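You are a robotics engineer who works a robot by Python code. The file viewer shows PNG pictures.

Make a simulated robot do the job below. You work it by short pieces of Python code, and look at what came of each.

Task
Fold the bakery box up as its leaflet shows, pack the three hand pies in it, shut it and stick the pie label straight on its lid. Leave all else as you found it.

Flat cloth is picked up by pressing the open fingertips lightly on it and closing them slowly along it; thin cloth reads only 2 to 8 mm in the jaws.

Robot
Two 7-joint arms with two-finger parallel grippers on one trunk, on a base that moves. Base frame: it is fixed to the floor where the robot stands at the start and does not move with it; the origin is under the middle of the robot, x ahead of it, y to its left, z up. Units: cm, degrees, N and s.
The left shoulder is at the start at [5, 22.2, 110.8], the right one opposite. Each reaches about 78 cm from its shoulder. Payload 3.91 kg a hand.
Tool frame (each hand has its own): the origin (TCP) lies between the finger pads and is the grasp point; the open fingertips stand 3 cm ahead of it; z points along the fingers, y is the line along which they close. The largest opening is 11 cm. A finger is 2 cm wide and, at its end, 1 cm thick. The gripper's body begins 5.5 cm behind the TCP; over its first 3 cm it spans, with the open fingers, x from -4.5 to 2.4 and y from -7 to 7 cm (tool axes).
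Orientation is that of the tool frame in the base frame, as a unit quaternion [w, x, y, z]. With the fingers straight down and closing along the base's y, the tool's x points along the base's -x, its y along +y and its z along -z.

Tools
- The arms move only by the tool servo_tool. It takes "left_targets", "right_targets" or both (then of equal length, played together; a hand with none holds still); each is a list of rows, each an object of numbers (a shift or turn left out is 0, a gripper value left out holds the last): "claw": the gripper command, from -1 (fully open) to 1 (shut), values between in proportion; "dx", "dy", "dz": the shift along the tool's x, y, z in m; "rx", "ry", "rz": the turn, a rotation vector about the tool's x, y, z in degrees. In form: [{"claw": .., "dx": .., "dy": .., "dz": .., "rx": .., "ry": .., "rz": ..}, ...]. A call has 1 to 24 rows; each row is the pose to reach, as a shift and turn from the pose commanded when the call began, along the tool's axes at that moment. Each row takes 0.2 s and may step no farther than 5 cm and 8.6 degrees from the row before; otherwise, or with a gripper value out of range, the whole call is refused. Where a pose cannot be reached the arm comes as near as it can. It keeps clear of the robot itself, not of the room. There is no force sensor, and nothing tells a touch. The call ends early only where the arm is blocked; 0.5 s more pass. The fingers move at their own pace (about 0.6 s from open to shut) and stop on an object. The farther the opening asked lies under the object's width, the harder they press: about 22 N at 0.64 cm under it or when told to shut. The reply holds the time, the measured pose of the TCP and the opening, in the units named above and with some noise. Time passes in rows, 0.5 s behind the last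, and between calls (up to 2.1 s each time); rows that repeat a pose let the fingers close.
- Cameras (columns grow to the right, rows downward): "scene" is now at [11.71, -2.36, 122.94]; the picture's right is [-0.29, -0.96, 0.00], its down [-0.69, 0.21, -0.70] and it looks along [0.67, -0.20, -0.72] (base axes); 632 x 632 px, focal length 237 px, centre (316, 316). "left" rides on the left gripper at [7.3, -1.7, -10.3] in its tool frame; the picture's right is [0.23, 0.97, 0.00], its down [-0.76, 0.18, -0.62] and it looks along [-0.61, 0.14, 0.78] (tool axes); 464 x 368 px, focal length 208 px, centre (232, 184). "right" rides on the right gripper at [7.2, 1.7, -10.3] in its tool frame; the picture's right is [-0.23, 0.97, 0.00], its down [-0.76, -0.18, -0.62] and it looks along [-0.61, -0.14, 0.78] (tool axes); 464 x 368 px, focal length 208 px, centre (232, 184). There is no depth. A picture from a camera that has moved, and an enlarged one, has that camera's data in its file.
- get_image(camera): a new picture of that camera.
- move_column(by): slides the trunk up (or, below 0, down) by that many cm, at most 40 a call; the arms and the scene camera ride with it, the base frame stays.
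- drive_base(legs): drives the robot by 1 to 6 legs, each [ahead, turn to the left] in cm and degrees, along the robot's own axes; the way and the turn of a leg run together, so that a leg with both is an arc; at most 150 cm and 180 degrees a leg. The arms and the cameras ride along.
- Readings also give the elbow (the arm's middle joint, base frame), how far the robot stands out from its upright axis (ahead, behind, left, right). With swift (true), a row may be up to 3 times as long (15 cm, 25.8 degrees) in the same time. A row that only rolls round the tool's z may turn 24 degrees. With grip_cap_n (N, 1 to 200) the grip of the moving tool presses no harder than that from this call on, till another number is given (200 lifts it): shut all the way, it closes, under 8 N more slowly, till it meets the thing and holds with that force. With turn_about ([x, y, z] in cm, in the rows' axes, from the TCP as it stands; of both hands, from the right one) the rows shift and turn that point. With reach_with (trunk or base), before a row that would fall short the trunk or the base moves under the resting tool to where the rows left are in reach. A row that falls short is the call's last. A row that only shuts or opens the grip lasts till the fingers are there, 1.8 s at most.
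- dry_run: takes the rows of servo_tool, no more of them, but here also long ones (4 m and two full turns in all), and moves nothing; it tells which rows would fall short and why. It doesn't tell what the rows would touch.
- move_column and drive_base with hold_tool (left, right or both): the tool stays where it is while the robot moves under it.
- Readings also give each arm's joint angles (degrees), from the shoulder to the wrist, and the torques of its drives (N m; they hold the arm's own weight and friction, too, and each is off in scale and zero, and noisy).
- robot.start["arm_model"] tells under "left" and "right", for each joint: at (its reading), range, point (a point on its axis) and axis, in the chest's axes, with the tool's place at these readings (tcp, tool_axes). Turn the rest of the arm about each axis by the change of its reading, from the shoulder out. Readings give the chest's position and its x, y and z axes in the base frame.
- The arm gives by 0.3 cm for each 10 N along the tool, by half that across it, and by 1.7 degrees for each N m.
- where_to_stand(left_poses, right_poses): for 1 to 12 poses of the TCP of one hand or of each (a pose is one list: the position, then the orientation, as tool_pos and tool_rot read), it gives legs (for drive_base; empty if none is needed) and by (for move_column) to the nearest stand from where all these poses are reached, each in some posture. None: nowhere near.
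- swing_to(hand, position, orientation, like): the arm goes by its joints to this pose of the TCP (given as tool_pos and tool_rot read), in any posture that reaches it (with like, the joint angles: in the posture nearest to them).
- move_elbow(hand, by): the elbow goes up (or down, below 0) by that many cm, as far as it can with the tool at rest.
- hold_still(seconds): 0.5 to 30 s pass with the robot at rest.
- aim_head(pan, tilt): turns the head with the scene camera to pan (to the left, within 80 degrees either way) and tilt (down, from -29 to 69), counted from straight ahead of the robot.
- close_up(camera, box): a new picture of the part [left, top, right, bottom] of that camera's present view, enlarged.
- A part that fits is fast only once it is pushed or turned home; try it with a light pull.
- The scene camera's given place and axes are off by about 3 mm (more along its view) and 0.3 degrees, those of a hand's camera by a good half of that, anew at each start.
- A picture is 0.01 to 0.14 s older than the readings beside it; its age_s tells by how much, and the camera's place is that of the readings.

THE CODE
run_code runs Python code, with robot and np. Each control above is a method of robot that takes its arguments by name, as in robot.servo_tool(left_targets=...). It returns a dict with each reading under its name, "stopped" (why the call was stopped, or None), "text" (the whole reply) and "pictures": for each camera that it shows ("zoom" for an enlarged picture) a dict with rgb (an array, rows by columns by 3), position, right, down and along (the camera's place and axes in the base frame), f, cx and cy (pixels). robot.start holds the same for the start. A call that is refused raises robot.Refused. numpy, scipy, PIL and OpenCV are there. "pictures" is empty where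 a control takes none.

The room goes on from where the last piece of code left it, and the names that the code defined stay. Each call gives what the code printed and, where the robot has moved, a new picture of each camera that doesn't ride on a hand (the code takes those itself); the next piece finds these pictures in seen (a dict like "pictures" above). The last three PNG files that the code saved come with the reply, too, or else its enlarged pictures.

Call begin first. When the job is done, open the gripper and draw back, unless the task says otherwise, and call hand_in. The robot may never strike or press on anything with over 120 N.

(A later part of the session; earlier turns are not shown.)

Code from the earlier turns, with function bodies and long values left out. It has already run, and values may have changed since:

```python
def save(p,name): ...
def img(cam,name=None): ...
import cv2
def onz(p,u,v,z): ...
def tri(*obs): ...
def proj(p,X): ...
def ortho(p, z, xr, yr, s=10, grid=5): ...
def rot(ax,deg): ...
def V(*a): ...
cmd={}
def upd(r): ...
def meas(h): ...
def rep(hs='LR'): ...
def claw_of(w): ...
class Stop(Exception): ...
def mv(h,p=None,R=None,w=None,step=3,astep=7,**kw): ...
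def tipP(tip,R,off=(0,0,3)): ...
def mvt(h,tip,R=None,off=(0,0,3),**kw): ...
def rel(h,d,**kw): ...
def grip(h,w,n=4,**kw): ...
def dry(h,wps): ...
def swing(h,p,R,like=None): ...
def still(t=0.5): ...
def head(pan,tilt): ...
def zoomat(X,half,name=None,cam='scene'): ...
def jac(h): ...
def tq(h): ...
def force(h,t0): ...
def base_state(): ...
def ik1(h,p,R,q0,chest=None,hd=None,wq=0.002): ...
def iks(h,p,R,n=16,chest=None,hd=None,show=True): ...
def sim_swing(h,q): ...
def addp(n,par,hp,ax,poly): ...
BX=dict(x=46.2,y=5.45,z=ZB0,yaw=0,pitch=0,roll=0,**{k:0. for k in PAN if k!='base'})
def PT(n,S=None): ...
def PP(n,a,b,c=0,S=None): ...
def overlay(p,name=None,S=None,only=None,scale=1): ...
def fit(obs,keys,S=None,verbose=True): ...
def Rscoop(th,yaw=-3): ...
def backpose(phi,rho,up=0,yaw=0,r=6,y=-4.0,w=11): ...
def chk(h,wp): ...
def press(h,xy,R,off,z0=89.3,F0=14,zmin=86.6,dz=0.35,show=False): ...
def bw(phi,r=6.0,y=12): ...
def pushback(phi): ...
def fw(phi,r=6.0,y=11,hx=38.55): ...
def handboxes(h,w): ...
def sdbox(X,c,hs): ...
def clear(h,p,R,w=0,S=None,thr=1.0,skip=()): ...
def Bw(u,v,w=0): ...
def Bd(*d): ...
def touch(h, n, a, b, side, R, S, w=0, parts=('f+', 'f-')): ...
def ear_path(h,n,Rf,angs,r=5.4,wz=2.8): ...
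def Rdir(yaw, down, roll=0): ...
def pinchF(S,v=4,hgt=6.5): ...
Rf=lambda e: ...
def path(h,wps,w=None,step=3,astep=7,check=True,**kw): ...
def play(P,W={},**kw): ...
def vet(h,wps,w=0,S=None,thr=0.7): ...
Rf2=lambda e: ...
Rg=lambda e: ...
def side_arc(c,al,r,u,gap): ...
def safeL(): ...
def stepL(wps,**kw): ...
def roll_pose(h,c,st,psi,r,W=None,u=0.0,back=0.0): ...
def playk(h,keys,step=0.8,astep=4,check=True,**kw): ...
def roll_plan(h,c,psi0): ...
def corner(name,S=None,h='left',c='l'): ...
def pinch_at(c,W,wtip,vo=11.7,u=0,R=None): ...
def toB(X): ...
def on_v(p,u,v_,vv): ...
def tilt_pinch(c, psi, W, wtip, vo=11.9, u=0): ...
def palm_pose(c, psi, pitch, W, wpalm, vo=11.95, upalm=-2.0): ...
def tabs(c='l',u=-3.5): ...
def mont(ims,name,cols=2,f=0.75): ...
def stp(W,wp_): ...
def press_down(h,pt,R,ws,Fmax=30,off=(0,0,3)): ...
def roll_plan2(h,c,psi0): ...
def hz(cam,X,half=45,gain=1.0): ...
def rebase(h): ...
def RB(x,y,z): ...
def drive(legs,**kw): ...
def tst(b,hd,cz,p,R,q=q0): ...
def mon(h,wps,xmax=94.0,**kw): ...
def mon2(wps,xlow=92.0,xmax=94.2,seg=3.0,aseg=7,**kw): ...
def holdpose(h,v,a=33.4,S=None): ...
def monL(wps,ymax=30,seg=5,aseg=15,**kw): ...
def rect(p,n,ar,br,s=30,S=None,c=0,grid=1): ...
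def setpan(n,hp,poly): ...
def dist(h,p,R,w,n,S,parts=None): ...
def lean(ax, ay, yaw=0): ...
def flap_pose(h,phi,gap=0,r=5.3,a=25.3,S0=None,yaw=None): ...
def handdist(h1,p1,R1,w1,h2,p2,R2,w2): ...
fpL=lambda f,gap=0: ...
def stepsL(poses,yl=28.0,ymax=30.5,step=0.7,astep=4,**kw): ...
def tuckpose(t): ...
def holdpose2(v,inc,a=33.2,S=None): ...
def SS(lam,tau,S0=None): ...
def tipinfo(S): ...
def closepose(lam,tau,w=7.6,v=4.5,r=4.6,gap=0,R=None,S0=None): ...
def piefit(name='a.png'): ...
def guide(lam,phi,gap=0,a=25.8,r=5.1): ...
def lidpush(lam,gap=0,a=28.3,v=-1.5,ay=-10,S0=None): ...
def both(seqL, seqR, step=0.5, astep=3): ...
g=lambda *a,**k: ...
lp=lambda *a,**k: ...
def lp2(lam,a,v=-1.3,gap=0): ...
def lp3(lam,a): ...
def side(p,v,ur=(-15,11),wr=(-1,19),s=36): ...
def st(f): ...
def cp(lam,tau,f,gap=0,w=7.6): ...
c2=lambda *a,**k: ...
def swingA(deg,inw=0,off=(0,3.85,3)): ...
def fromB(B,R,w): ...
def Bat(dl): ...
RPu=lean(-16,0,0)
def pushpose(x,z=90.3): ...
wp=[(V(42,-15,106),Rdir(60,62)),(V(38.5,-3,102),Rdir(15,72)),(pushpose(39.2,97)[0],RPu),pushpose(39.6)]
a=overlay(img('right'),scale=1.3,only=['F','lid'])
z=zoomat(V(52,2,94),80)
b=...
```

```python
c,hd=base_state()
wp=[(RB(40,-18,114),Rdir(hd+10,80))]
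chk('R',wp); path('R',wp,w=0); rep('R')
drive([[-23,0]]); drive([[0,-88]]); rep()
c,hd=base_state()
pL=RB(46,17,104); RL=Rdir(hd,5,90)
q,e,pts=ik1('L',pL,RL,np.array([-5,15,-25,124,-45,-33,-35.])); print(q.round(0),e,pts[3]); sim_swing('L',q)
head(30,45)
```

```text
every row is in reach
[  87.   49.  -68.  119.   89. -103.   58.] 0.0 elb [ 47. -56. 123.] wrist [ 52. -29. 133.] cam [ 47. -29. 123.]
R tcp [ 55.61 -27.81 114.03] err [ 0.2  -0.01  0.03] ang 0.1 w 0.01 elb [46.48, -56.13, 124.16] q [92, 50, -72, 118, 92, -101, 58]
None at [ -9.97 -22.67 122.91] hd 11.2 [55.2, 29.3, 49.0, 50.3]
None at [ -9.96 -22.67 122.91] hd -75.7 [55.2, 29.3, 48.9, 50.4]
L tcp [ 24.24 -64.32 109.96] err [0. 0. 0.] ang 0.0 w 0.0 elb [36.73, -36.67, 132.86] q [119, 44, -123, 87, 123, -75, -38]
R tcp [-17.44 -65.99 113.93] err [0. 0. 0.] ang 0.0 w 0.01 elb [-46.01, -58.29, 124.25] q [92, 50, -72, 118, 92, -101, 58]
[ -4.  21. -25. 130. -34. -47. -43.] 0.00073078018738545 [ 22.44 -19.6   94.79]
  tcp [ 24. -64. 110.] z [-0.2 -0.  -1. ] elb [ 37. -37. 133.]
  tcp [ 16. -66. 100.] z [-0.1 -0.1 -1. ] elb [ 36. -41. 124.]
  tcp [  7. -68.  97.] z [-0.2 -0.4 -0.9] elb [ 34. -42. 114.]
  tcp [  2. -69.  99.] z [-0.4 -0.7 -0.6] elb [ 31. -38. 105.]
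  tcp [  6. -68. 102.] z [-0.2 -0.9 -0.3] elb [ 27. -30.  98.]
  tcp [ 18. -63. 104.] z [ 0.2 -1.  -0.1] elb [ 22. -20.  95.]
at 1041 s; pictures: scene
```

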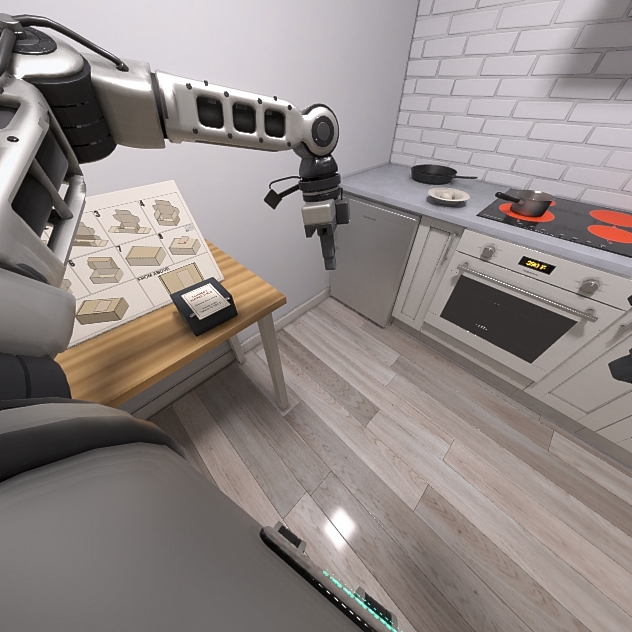

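```python
drive([[0,-24],[34,0]])
c,hd=base_state()
pL=RB(46,17,104); RL=Rdir(hd,5,90)
q,e,pts=ik1('L',pL,RL,np.array([-5,15,-25,124,-45,-33,-35.])); sim_swing('L',q)
swing('L',pL,RL,like=q); rep()
head(0,40)
```

```text
None at [-15.23 -55.63 122.82] hd -99.3 [55.3, 29.3, 49.0, 50.3]
  tcp [  -1. -107.  110.] z [-0.2  0.1 -1. ] elb [ 22. -87. 133.]
  tcp [  -9. -106.  100.] z [-0.1 -0.1 -1. ] elb [ 19. -91. 124.]
  tcp [ -18. -104.   97.] z [-0.4 -0.3 -0.9] elb [ 17. -90. 114.]
  tcp [ -23. -102.   99.] z [-0.6 -0.5 -0.6] elb [ 16. -86. 105.]
  tcp [ -19. -104.  102.] z [-0.5 -0.8 -0.3] elb [ 16. -77.  98.]
  tcp [  -6. -104.  104.] z [-0.2 -1.  -0.1] elb [ 16. -66.  95.]
L tcp [  -5.84 -103.89  104.1 ] err [ 0.03 -0.12  0.1 ] ang 0.2 w 0.0 elb [25.3, -78.03, 104.91] q [28, 49, -63, 130, -36, -70, -7]
R tcp [-39.63 -92.37 114.01] err [-0.02 -0.01  0.01] ang 0.0 w 0.01 elb [-62.49, -73.89, 124.66] q [93, 50, -73, 118, 92, -100, 58]
at 1050 s; pictures: scene
```

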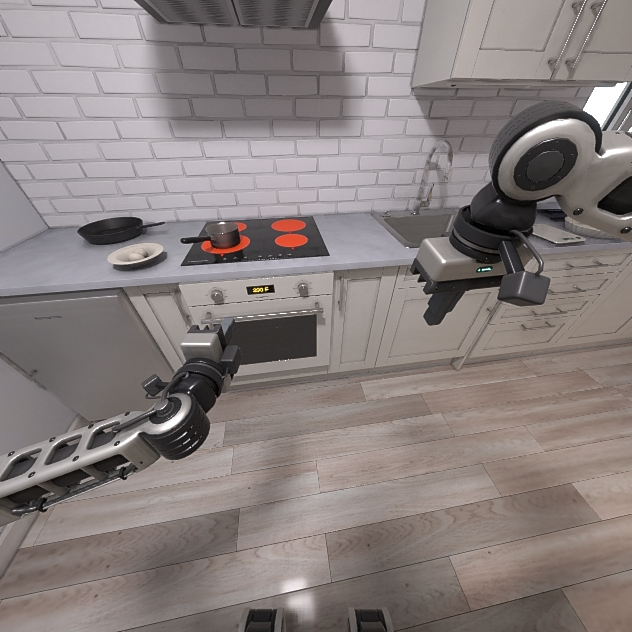

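```python
r=upd(robot.move_elbow(hand='left',by=-8)); rep('L')
c,hd=base_state(); mv('L',RB(42,14,101),Rdir(hd-4,3,90),w=3)
drive([[0,-hd]]); drive([[4,0]]); rep()
head(12,35)
zs=zoomat(V(47,-44.5,97),42); save(zs,'a.png')
zl=hz('left',V(46,-44.5,97),90); save(zl,'l.png')
```

```text
L tcp [  -5.84 -103.87  104.06] err [ 0.03 -0.1   0.06] ang 0.2 w 0.0 elb [20.11, -69.46, 97.07] q [3, 32, -33, 130, -37, -54, -31]
None at [-15.24 -55.66 122.81] hd -2.3 [45.1, 29.3, 42.8, 50.4]
None at [-11.23 -55.95 122.75] hd -2.3 [45.1, 29.3, 42.8, 50.4]
L tcp [ 31.14 -43.55 100.96] err [0. 0. 0.] ang 0.0 w 3.01 elb [-6.47, -20.25, 96.22] q [-7, 29, -37, 130, -51, -47, -24]
R tcp [ 28.21 -75.52 113.94] err [0. 0. 0.] ang 0.0 w 0.01 elb [12.44, -101.1, 124.76] q [93, 50, -73, 118, 92, -100, 58]
at 1059 s; pictures: scene, a.png, l.png
```

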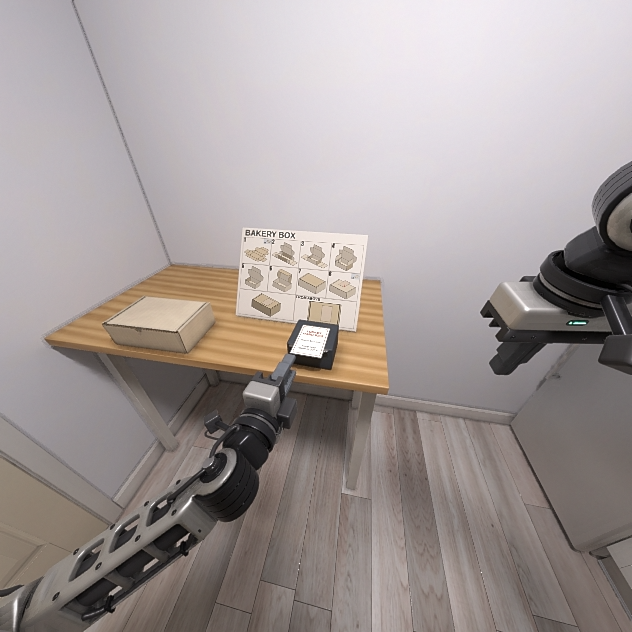

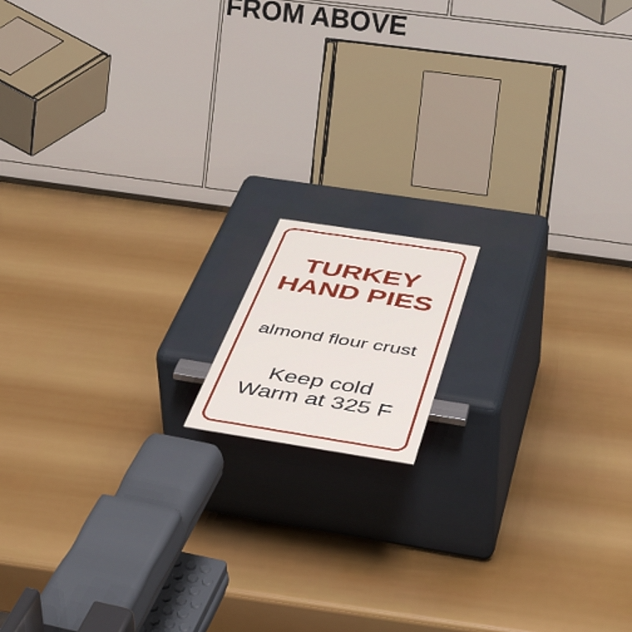

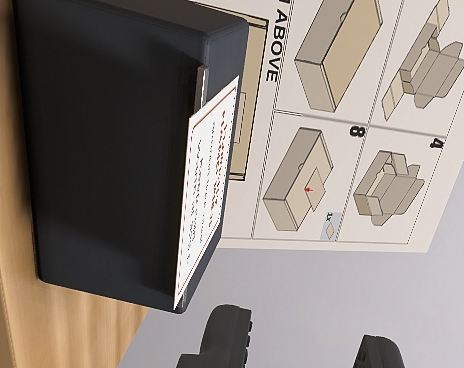

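```python
LC={}
for n,a,b in (('TL',(279.5,219),(238.5,75)),('TR',(480.5,247),(220.5,237)),('BR',(414,465),(174,309)),('BL',(184,426),(189,116))):
    X=tri((zs,*a),(zl,*b)); LC[n]=np.array(X[0] if isinstance(X,tuple) else X); print(n,X)
zf=zoomat(V(66,-46,94),32); save(zf,'a.png')
```

```text
TL (array([ 53.75, -41.86,  95.66]), [0.09, 0.09])
TR (array([ 52.53, -49.76,  96.1 ]), [0.29, 0.29])
BR (array([ 41.93, -48.75,  95.63]), [0.02, 0.02])
BL (array([ 42.34, -41.13,  95.62]), [0.07, 0.07])
at 1059 s; pictures: a.png
```

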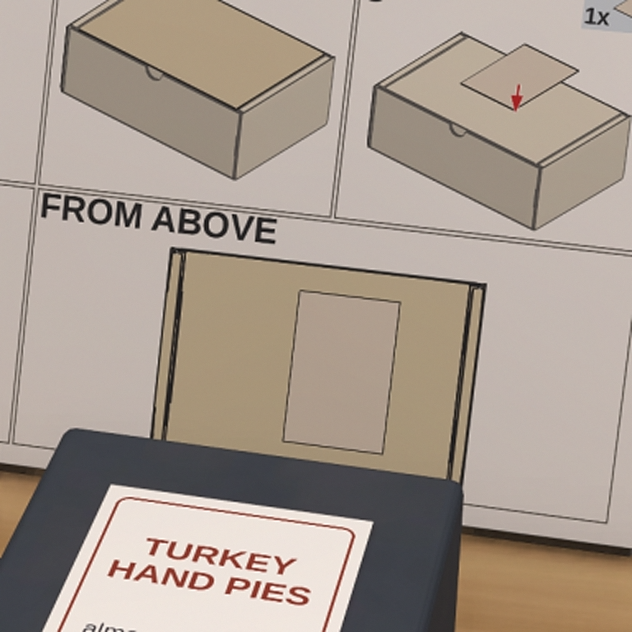

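```python
print('bar',onz(zs,174,372,95.55),onz(zs,468,417,95.55))
Rk=Rdir(-3.4,0,90); E=V(42.13,-44.94,95.63); dk=Rk[:,2]
chk('L',[(tipP(E-dk*1.5,Rk),Rk),(tipP(E+dk*1.5,Rk),Rk)])
mvt('L',E-dk*4,Rk,w=2.0,step=1.5); mvt('L',E-dk*0.8,Rk,step=0.8); rep('L')
zl=hz('left',E+dk*2,70); save(zl,'l.png')
zs2=zoomat(V(45,-44.5,96),36); save(zs2,'a.png')
print([proj(zl,LC[k]).round(0) for k in('BL','BR','TL')])
```

```text
bar [ 44.96 -40.04  95.55] [ 44.47 -50.17  95.55]
every row is in reach
[  1.  21. -37. 108. -65. -40.  -9.] 0.0 elb [ -3. -24.  95.] wrist [ 19. -44.  96.] cam [ 28. -37.  94.]
[  6.  20. -37. 103. -63. -38.  -9.] 0.0 elb [ -0. -25.  95.] wrist [ 22. -44.  96.] cam [ 31. -37.  94.]
L tcp [ 38.28 -44.7   95.66] err [-0.06  0.01  0.03] ang 0.2 w 1.99 elb [-2.7, -24.99, 94.47] q [1, 19, -35, 107, -66, -38, -10]
[array([278.,  51.]), array([200., 351.]), array([260., -46.])]
at 1062 s; pictures: scene, l.png, a.png
```

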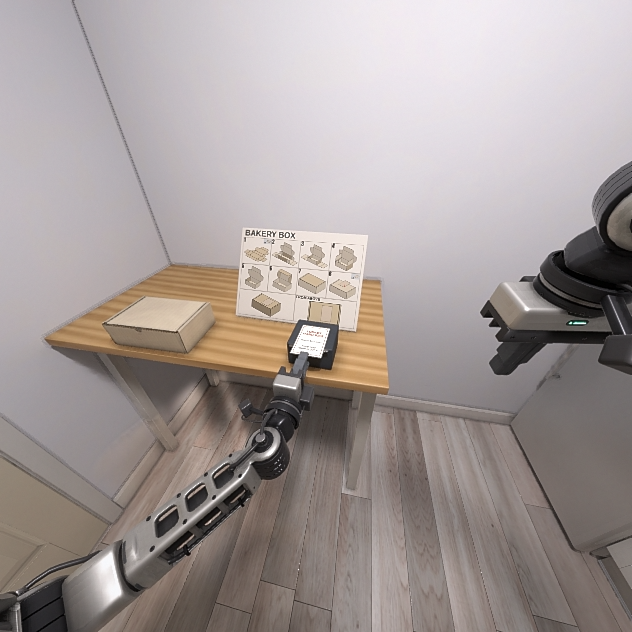

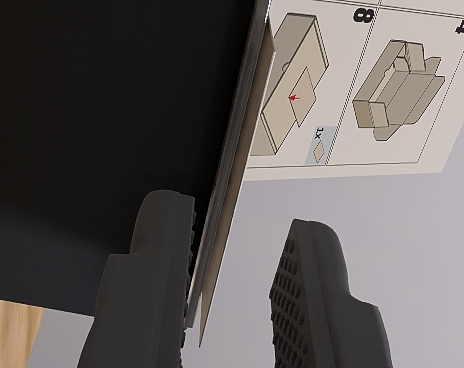

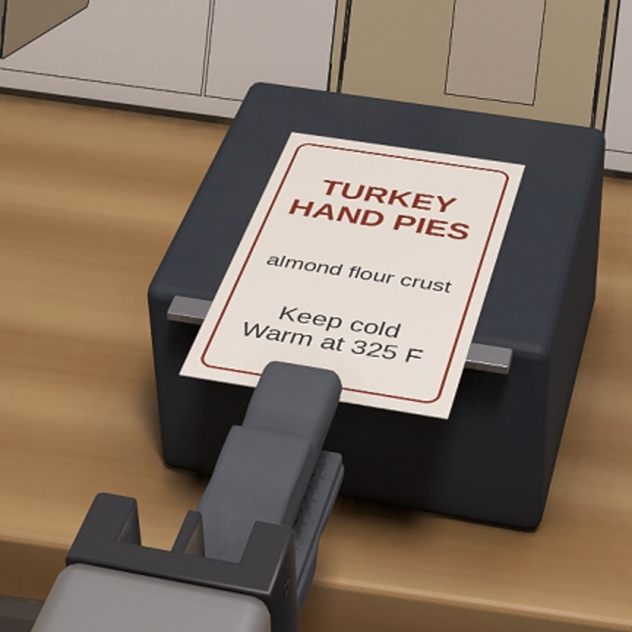

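```python
mvt('L',E+dk*1.5,Rk,step=0.5); rep('L')
grip('L',1.0,n=2); grip('L',0,n=5,grip_cap_n=20); rep('L')
GL=meas('L'); tL=tq('L')
a=zoomat(V(46,-44.5,96),36)['rgb']
mv('L',cmd['L'][0]-dk*0.5+V(0,0,0.5),step=0.15); rep('L'); print(force('L',tL))
b=zoomat(V(46,-44.5,96),36)['rgb']; mont([a,b],'a.png',2,0.95)
save(hz('left',E+dk*4,110),'l.png')
```

```text
L tcp [ 40.58 -44.89  95.6 ] err [-0.05 -0.04 -0.03] ang 0.4 w 1.99 elb [-1.04, -25.7, 94.34] q [5, 18, -35, 103, -64, -36, -11]
L tcp [ 40.58 -44.89  95.6 ] err [-0.05 -0.04 -0.03] ang 0.4 w 0.01 elb [-1.04, -25.7, 94.34] q [5, 18, -35, 103, -64, -36, -11]
L tcp [ 40.18 -44.96  96.19] err [ 0.05 -0.14  0.06] ang 0.4 w 0.01 elb [-1.32, -25.82, 94.54] q [4, 18, -35, 105, -63, -37, -12]
[-2.64  0.76  0.13]
at 1068 s; pictures: scene, a.png, l.png
```

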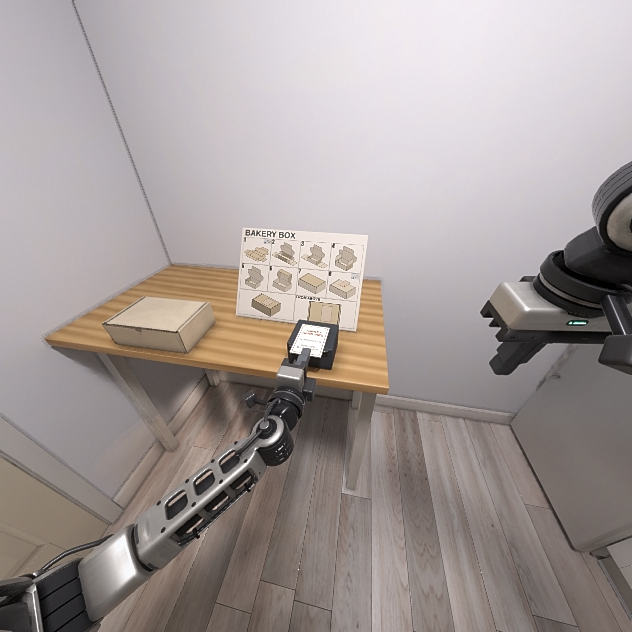

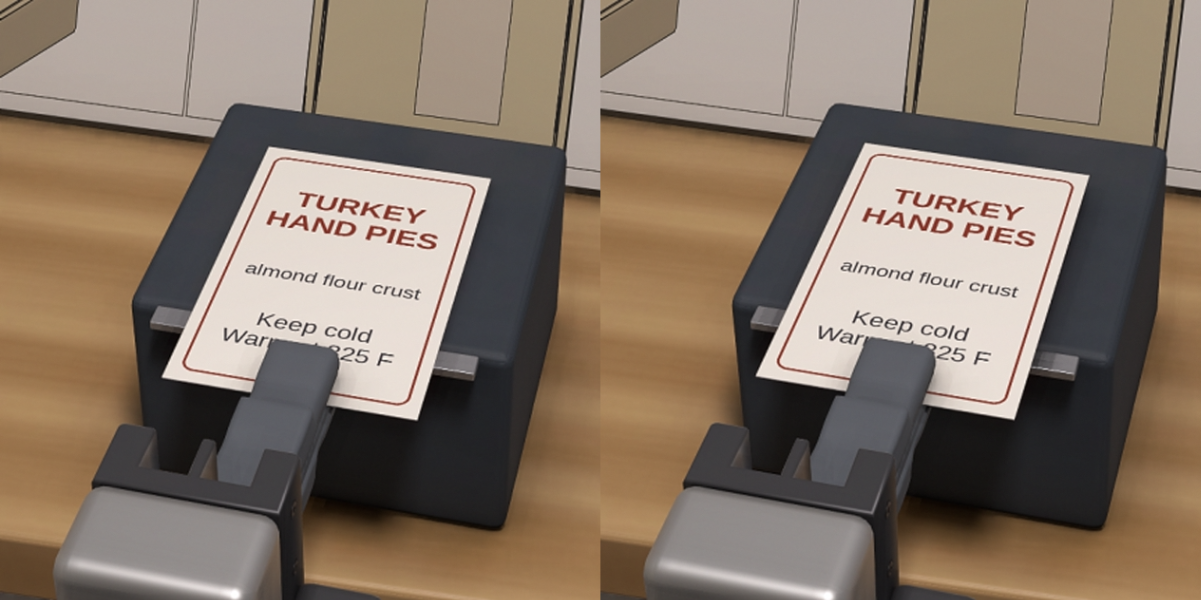

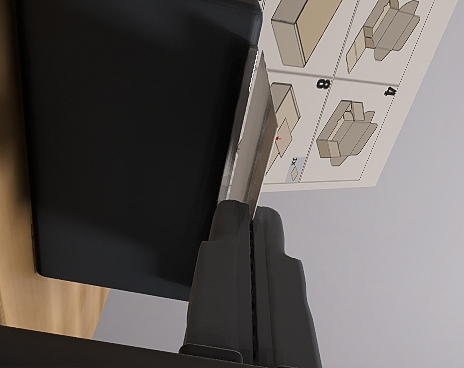

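```python
mv('L',cmd['L'][0]-dk*1.5+V(0,0,2),step=0.4); mv('L',V(33,-42,103),Rdir(-3.4,8,90),step=1.2); rep('L')
P,R=meas('L')
zs=zoomat(P+R[:,2]*7,45); save(zs,'a.png')
zl=hz('left',P+R[:,2]*7,100); save(zl,'l.png')
LT={k:(v-GL[0])@GL[1] for k,v in LC.items()}; print({k:v.round(2) for k,v in LT.items()})
print({k:(proj(zs,P+R@v).round(0),proj(zl,P+R@v).round(0)) for k,v in LT.items()})
```

```text
L tcp [ 32.82 -42.09 102.95] err [-0.18 -0.09 -0.05] ang 0.2 w 0.01 elb [-3.79, -20.05, 96.14] q [-1, 30, -34, 133, -37, -55, -34]
{'TL': array([ 3.85, -0.01, 12.96]), 'TR': array([-4.1 ,  0.45, 12.23]), 'BR': array([-3.77,  0.03,  1.59]), 'BL': array([3.86, 0.  , 1.52])}
{'TL': (array([265., 207.]), array([253.,  44.])), 'TR': (array([481., 237.]), array([223., 219.])), 'BR': (array([383., 434.]), array([208., 356.])), 'BL': (array([130., 394.]), array([268., 133.]))}
at 1071 s; pictures: scene, a.png, l.png
```

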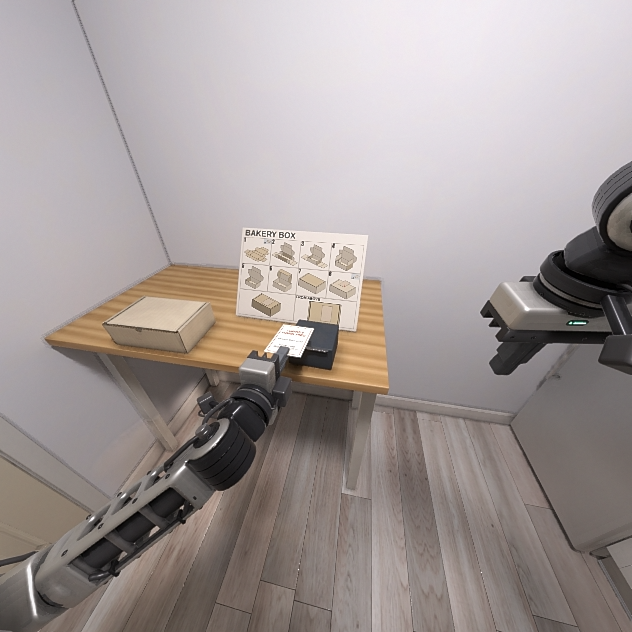

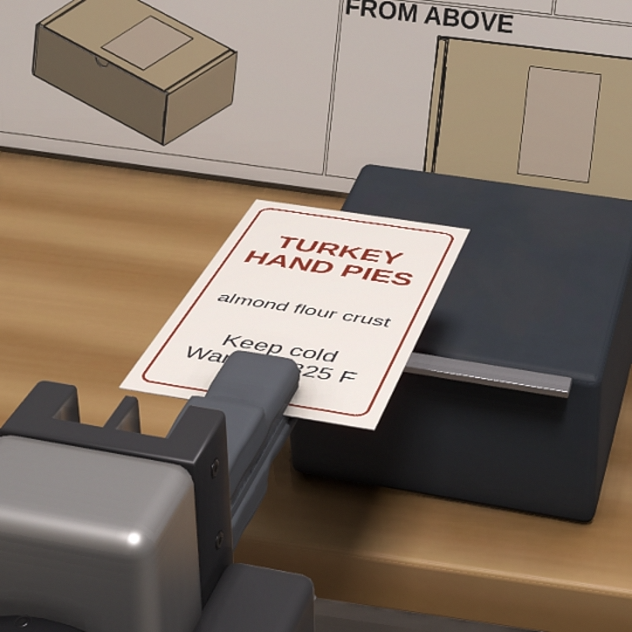

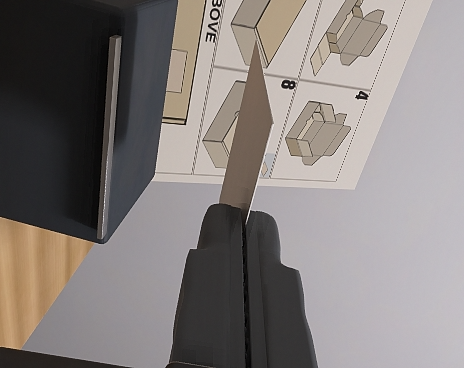

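```python
drive([[-8,0]])
c,hd=base_state(); d=V(-19,-27.5)-c[:2]; a=np.degrees(np.arctan2(d[1],d[0]))
drive([[0,a-hd],[np.linalg.norm(d),0]])
c,hd=base_state(); d=V(1,-21)-c[:2]; a=np.degrees(np.arctan2(d[1],d[0]))
drive([[0,a-hd]]); print(a)
c,hd=base_state(); drive([[np.linalg.norm(d),0]]); rep()
head(5,40)
```

```text
None at [-19.31 -55.6  122.85] hd -2.3 [46.7, 29.3, 42.9, 50.4]
None at [-18.94 -26.81 122.71] hd 89.3 [46.8, 29.3, 43.0, 50.4]
None at [-18.95 -26.8  122.71] hd 15.6 [46.7, 29.3, 43.0, 50.4]
16.24475604598997
None at [  0.93 -21.35 122.86] hd 15.7 [46.8, 29.3, 42.9, 50.4]
L tcp [ 38.62   5.64 102.83] err [0. 0. 0.] ang 0.0 w 0.01 elb [-2.93, 14.88, 96.55] q [-1, 30, -34, 133, -38, -55, -34]
R tcp [ 44.4  -27.73 114.  ] err [0. 0. 0.] ang 0.0 w 0.01 elb [37.11, -56.6, 124.39] q [93, 50, -73, 118, 92, -100, 58]
at 1085 s; pictures: scene
```

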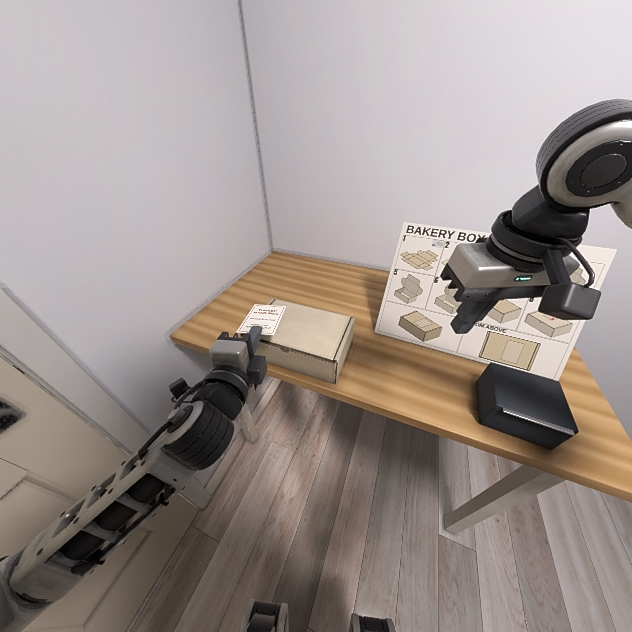

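```python
drive([[4,0]],hold_tool='left')
wp=[(V(50,-14,111),Rdir(60,85)),(V(53,-3,108),Rdir(90,84))]
chk('R',wp); path('R',wp,w=11,step=2.5); rep()
pr=img('right'); save(pr,'r.png')
zr=hz('right',V(52.3,0,96.1),160)
zs=zoomat(V(52,2,96),62)
mont([ortho(zr,96.1,(42,63),(-12,17),22,2),ortho(zs,96.1,(42,63),(-12,17),22,2)],'a.png',2,1)
```

```text
None at [  4.75 -20.09 122.86] hd 15.7 [43.7, 29.3, 43.6, 50.4]
every row is in reach
[ 91.  26. -78.  96.  90. -98.  26.] 0.0 elb [ 45. -43. 124.] wrist [ 49. -15. 130.] cam [ 44. -20. 121.]
[ 90.   4. -81.  65.  87. -92. -13.] 0.0 elb [ 44. -32. 123.] wrist [ 53.  -5. 127.] cam [ 51. -11. 117.]
L tcp [ 38.66   5.47 102.76] err [ 0.03 -0.18 -0.09] ang 0.1 w 0.01 elb [-2.65, 15.52, 96.88] q [-9, 31, -35, 139, -43, -56, -32]
R tcp [ 53.05  -3.09 107.7 ] err [ 0.05 -0.09 -0.3 ] ang 0.3 w 11.01 elb [44.59, -32.27, 122.53] q [89, 4, -80, 65, 86, -93, -14]
at 1089 s; pictures: scene, r.png, a.png
```

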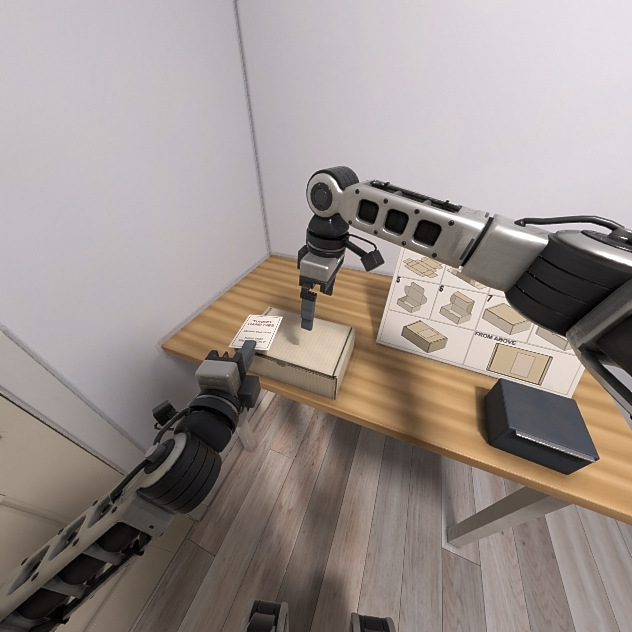

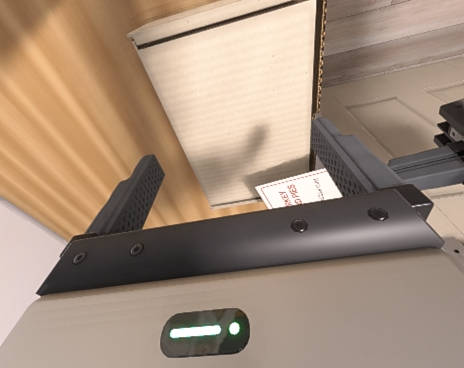

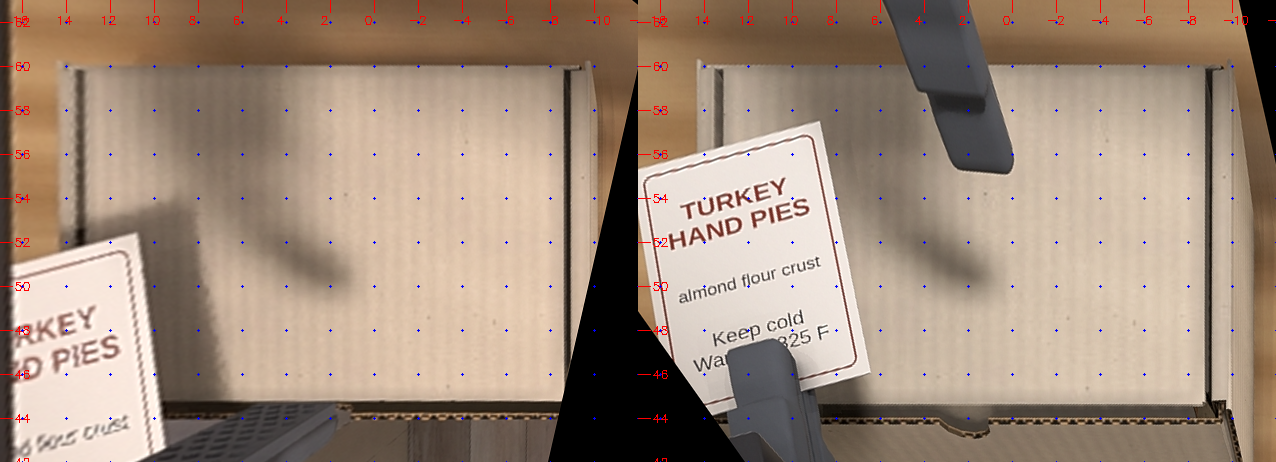

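```python
ZL=96.1; FAR=V(58.02,0.18,ZL); RL=Rdir(0,8,90); OFF=V(0.1,0,13.05)
pL=FAR-RL@OFF
chk('L',[(pL+V(0,0,3),RL),(pL,RL)])
mv('R',V(55,-5,109),Rdir(90,84),step=2)
mv('L',pL+V(-1,1,4),RL,step=1.5); mv('L',pL+V(0,0,1.0),RL,step=0.7); rep('L')
zr=hz('right',V(53,0.2,97),90); zs=zoomat(V(53,0.2,97),36)
save(zr,'r.png'); save(zs,'a.png')
P,R=meas('L'); 
LT={'TL':V(3.91,0,13.05),'TR':V(-3.71,0,13.05),'BR':V(-3.71,0,1.62),'BL':V(3.91,0,1.62)}
print({k:(proj(zs,P+R@v).round(0),proj(zr,P+R@v).round(0)) for k,v in LT.items()})
```

```text
every row is in reach
[  5.  29. -42. 127. -32. -45. -36.] 0.0 elb [ 4. 16. 96.] wrist [ 26.   0. 104.] cam [ 35.   7. 101.]
[  1.  28. -41. 122. -38. -40. -32.] 0.0 elb [ 2. 15. 96.] wrist [ 26.   0. 101.] cam [35.  7. 98.]
L tcp [45.07  0.15 98.97] err [-0.03  0.07  0.05] ang 0.4 w 0.01 elb [2.68, 15.69, 95.67] q [2, 28, -41, 124, -35, -41, -34]
{'TL': (array([266., 163.]), array([147., 272.])), 'TR': (array([517., 227.]), array([103., 136.])), 'BR': (array([363., 479.]), array([394.,  89.])), 'BL': (array([ 73., 393.]), array([382., 250.]))}
at 1093 s; pictures: scene, r.png, a.png
```

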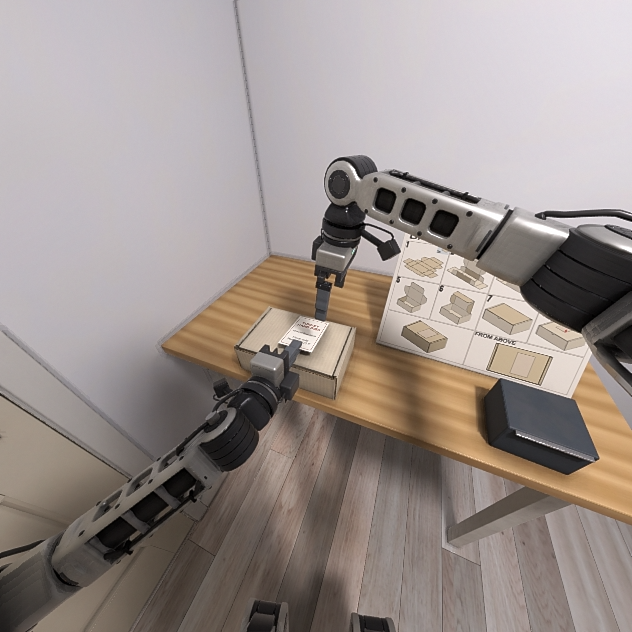

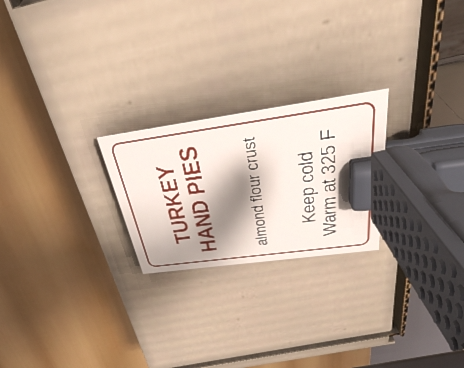

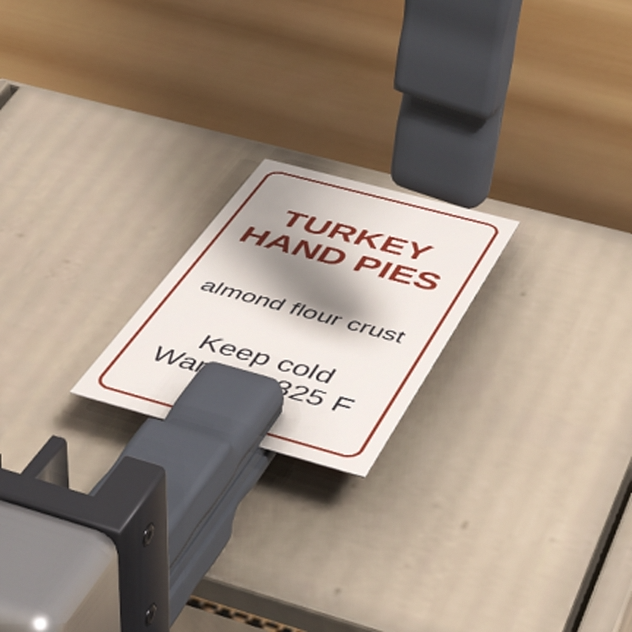

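```python
X={}
for n,a,b in (('TL',(264,159),(143,274)),('TR',(519,221.5),(97,137)),('BR',(365,476.5),(389,88)),('BL',(70,393),(378,249.5))):
    X[n],res=tri((zs,*a),(zr,*b)); print(n,X[n].round(2),res)
print('yaw',np.degrees(np.arctan2(*(X['TL']+X['TR']-X['BL']-X['BR'])[[1,0]])),np.degrees(np.arctan2(-(X['TL']+X['BL']-X['TR']-X['BR'])[0],(X['TL']+X['BL']-X['TR']-X['BR'])[1])))
za=zoomat(V(58,-8,96),22); zb=hz('right',V(58,-7,96),60); zc=zoomat(V(45,-8,96),22); zd=hz('right',V(46,-7,96),60)
mont([cv2.resize(np.asarray(za['rgb']).astype('uint8'),(464,464)),cv2.resize(np.asarray(zc['rgb']).astype('uint8'),(464,464))],'a.png',2,1); mont([zb['rgb'],zd['rgb']],'b.png',2,1)
```

```text
TL [58.27  4.15 97.09] [0.01, 0.01]
TR [58.23 -3.62 97.18] [0.01, 0.01]
BR [46.8  -3.58 98.66] [0.03, 0.03]
BL [46.81  4.19 98.56] [0.03, 0.03]
yaw -0.21472452599163602 -0.2046716356130796
at 1093 s; pictures: a.png, b.png
```

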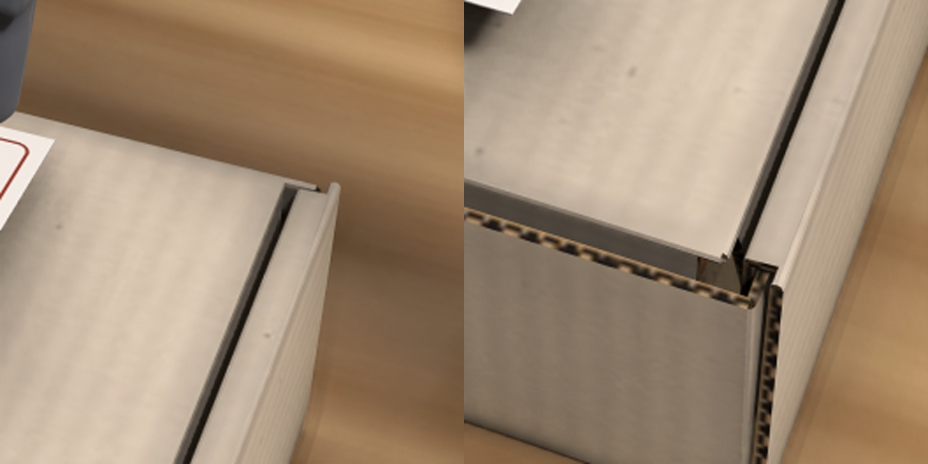

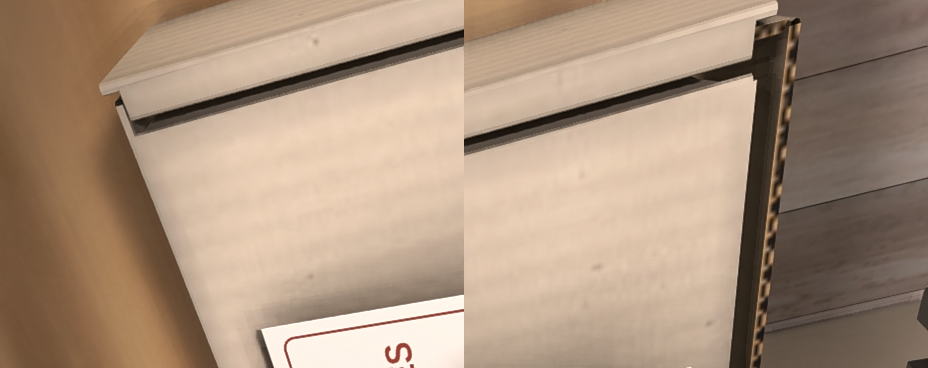

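```python
k=632/464
for n,(p1,a),(p2,b) in (('speck rear',(za,(58,227)),(zb,(310,276))),('speck front',(zc,(168,73)),(zd,(133,267))),('speck front2',(zc,(15,151)),(zd,(245,324))),('lid FR',(zc,(260,258)),(zd,(293,80))),('wall rear',(za,(336,185)),(zb,(101,90))),('lid rear R',(za,(283,184)),(zb,(134,137))),('wall front',(zc,(314,286)),(zd,(312,10)))):
    print(n,tri((p1,a[0]*k,a[1]*k),(p2,*b)))
```

```text
speck rear (array([56.67, -4.27, 96.  ]), [0.0, 0.0])
speck front (array([48.44, -5.51, 95.91]), [0.0, 0.0])
speck front2 (array([45.48, -3.35, 95.9 ]), [0.01, 0.01])
lid FR (array([44.82, -8.62, 95.87]), [0.04, 0.04])
wall rear (array([60.35, -9.84, 96.  ]), [0.05, 0.05])
lid rear R (array([60.03, -8.68, 95.92]), [0.03, 0.03])
wall front (array([44.56, -9.78, 95.89]), [0.03, 0.03])
at 1093 s; pictures: none, as the robot has not moved
```

```python
P0,R0=cmd['L']; far=P0+R0@OFF
RL2=rot('x',0.55)@R0
def Lfar(d): return (far+V(*d)-RL2@OFF,RL2)
mv('L',*Lfar((-0.06,-0.12,-0.6)),step=0.3); rep('L')
grip('R',0)
RT=lean(0,-7,90)
def Rtip(x,y,z):
    # lowest front corner of the closed tip at (x,y,z)
    return V(x,y,z)-RT@V(1,1,3),RT
chk('R',[Rtip(57,0,99),Rtip(57,0,96)])
path('R',[Rtip(57,0,101),Rtip(57,0,98.2)],step=1.2); rep('R')
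zr=hz('right',V(54,0.2,96.5),150); zs=zoomat(V(53,0.2,97),36)
save(zr,'r.png'); save(zs,'a.png'); save(hz('left',V(55,0.2,96.5),70,1.2),'l.png')
P,R=meas('L'); print((P+R@OFF))
```

```text
L tcp [45.16 -0.19 98.46] err [ 0.12 -0.13  0.14] ang 0.4 w 0.01 elb [2.37, 15.08, 95.84] q [2, 27, -41, 123, -36, -40, -34]
every row is in reach
[ 86. -10. -82.  33.  84. -85. -31.] 0.0 elb [ 41. -25. 121.] wrist [ 58.  -2. 121.] cam [ 56.  -8. 111.]
[ 83. -11. -83.  32.  83. -82. -32.] 0.0 elb [ 41. -25. 119.] wrist [ 58.  -2. 118.] cam [ 56.  -8. 108.]
R tcp [ 58.02   0.71 101.28] err [ 0.02  0.08 -0.02] ang 0.2 w 0.0 elb [41.42, -24.99, 120.26] q [84, -11, -81, 32, 82, -85, -32]
[58.1  -0.13 96.67]
at 1098 s; pictures: scene, r.png, a.png, l.png
```

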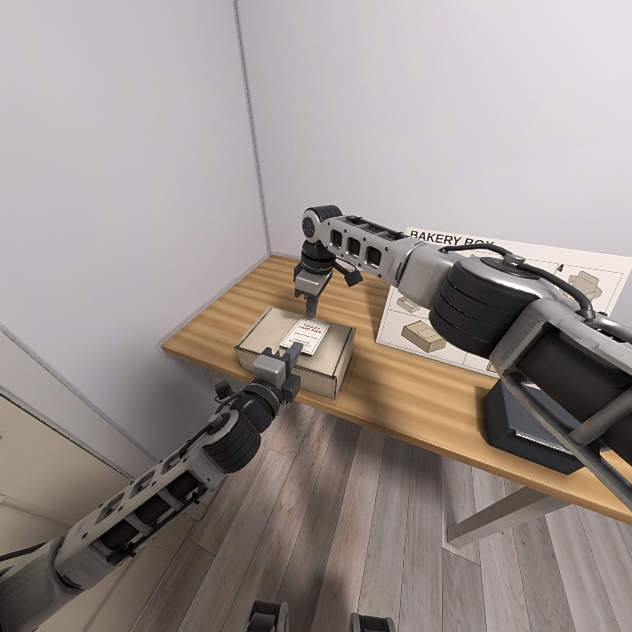

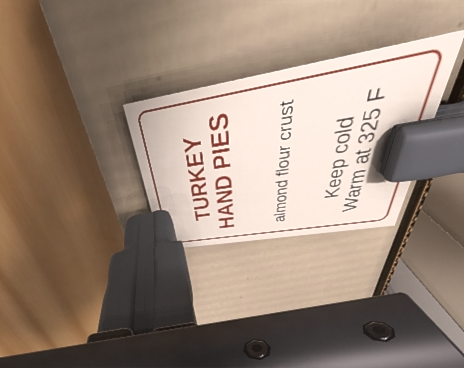

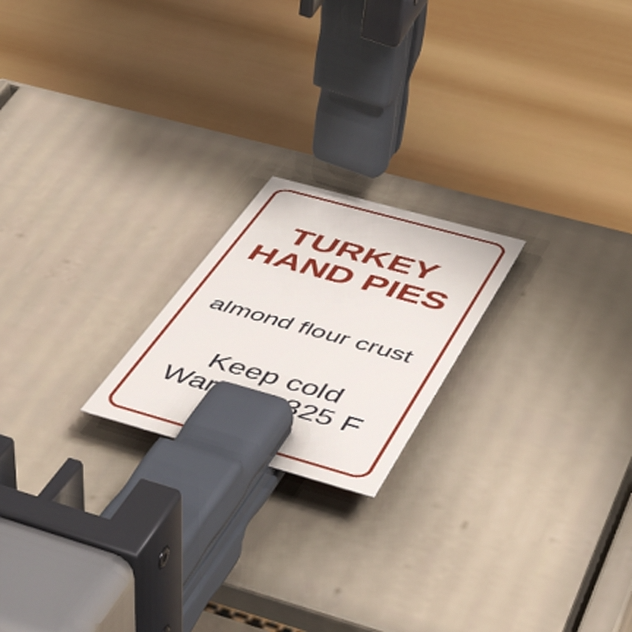

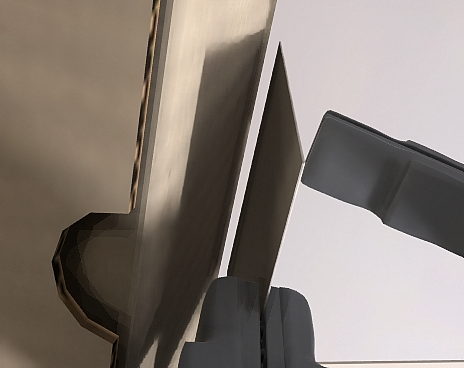

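```python
TG=V(57.95,0.12,96.0)
def farnow():
    a=[]
    for i in range(3):
        P,R=meas('L'); a.append(P+R@OFF); upd(robot.hold_still(seconds=0.5)) if i<2 else None
    return np.mean(a,0)
for dz in (0.35,0.3):
    e=TG+V(0,0,dz)-farnow(); mv('L',cmd['L'][0]+e*V(0.8,0.8,0.9),step=0.15); print(e.round(2),farnow().round(2))
zs=zoomat(V(53,0.2,97),36); zr=hz('right',V(53,0.2,96.5),165)
save(zr,'r.png'); save(zs,'a.png'); save(hz('left',V(55,0.2,96.5),70,1.2),'l.png')
R=meas('L')[1]; print('yaw',np.degrees(np.arctan2(R[1,2],R[0,2])),'roll',np.degrees(R[2,0]))
```

```text
[-0.15  0.25 -0.32] [57.83 -0.07 96.38]
[ 0.12  0.19 -0.08] [57.97  0.31 96.16]
yaw -0.26007529448384376 roll 0.37987291753632335
at 1104 s; pictures: scene, r.png, a.png, l.png
```

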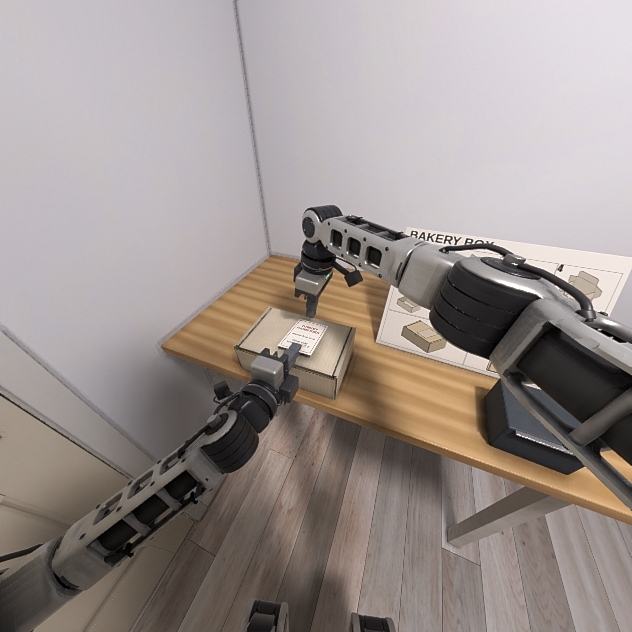

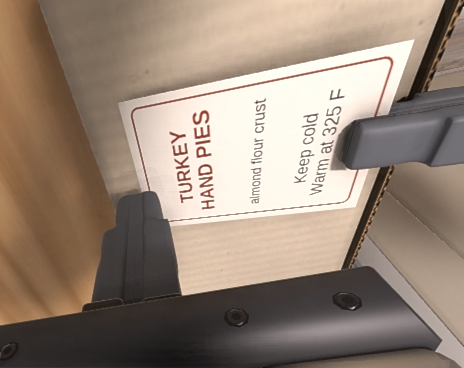

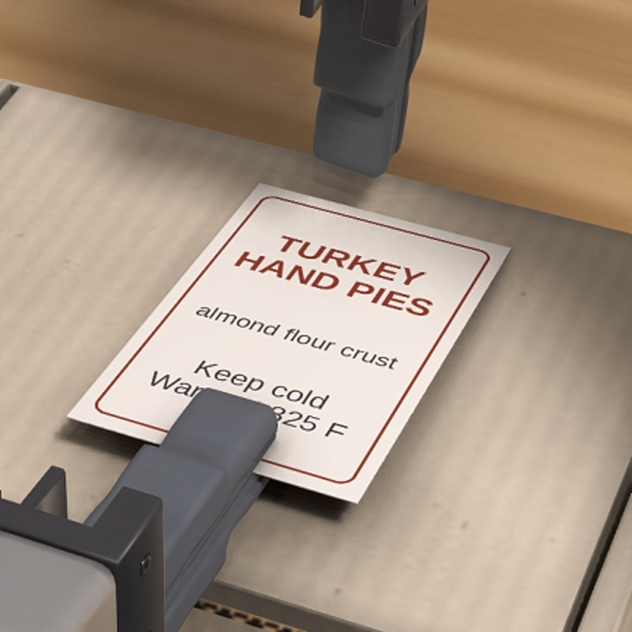

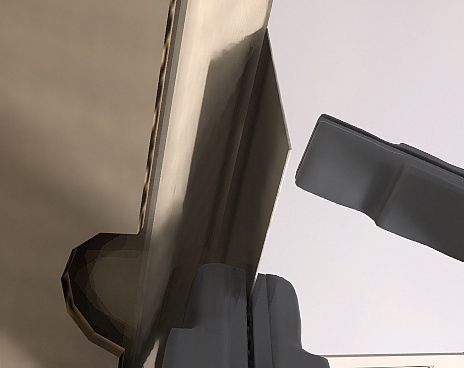

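```python
mv('L',cmd['L'][0]+V(0,-0.14,-0.13),step=0.1); print(farnow().round(2))
mv('R',*Rtip(57.1,0.1,96.9),step=0.5); t0=tq('R')
for z_ in (96.4,96.15,96.0):
    mv('R',*Rtip(57.1,0.1,z_),step=0.15); P,R=meas('R'); print(z_,(P+R@V(1,1,3)).round(2),force('R',t0).round(1),(meas('L')[0]+meas('L')[1]@OFF).round(2))
zs=zoomat(V(53,0.2,97),36); save(zs,'a.png'); save(hz('left',V(55,0.2,96.5),70,1.2),'l.png')
```

```text
[58.    0.09 96.12]
96.4 [57.08  0.13 96.38] [-0.2  0.9 -0.5] [58.    0.06 96.11]
96.15 [57.03  0.16 96.32] [ 0.3  1.8 -2.8] [58.    0.06 96.1 ]
96.0 [57.03  0.15 96.27] [ 1.4  2.2 -4.4] [58.    0.08 96.1 ]
at 1108 s; pictures: scene, a.png, l.png
```

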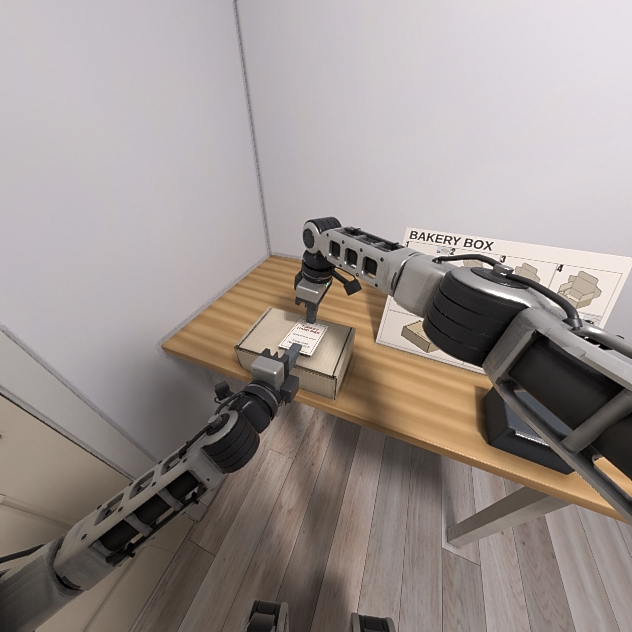

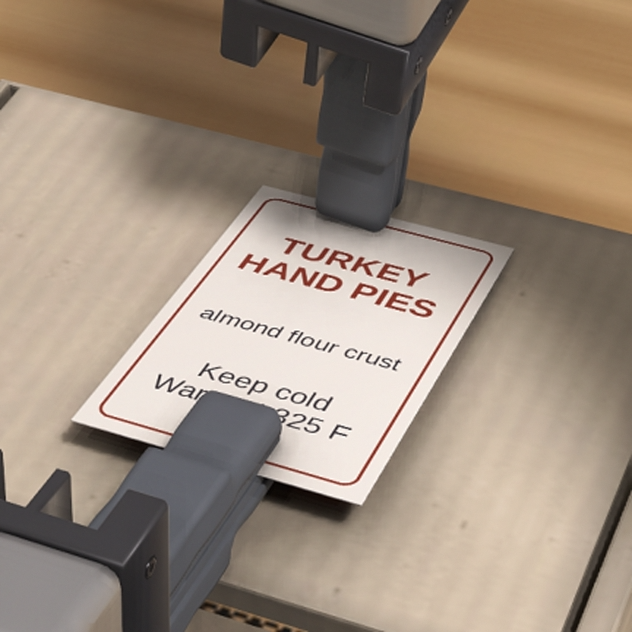

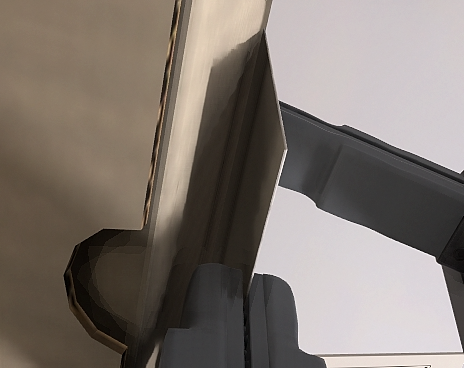

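```python
pL0,RLc=cmd['L']
play({'L':[(pL0+V(0,0,0.06),RLc),(pL0+V(0,0,0.12),RLc),(pL0+V(0,0,0.12),RLc)]},{'L':0.6}); rep('L')
a=zoomat(V(53,0.2,97),36)['rgb']; la=hz('left',V(55,0.2,96.5),70,1.2)['rgb']
mv('L',cmd['L'][0]+V(-2.6,0,0.05),step=0.25); rep()
print(force('R',t0).round(1))
b=zoomat(V(53,0.2,97),36)['rgb']; lb=hz('left',V(55,0.2,96.5),70,1.2)['rgb']
mont([a,b],'a.png',2,0.95); mont([la,lb],'l.png',2,1)
```

```text
L tcp [45.16  0.09 97.8 ] err [ 0.15 -0.06 -0.14] ang 0.3 w 0.61 elb [2.44, 15.22, 95.75] q [1, 28, -41, 122, -37, -40, -33]
L tcp [42.42  0.05 98.13] err [ 0.01 -0.1   0.14] ang 0.3 w 0.6 elb [-0.36, 15.82, 95.96] q [-4, 29, -40, 127, -40, -40, -32]
R tcp [58.08  0.73 99.36] err [-0.02  0.    0.26] ang 0.2 w 0.0 elb [41.03, -24.53, 119.39] q [82, -12, -81, 30, 81, -83, -33]
[ 0.7  1.1 -3.4]
at 1112 s; pictures: scene, a.png, l.png
```

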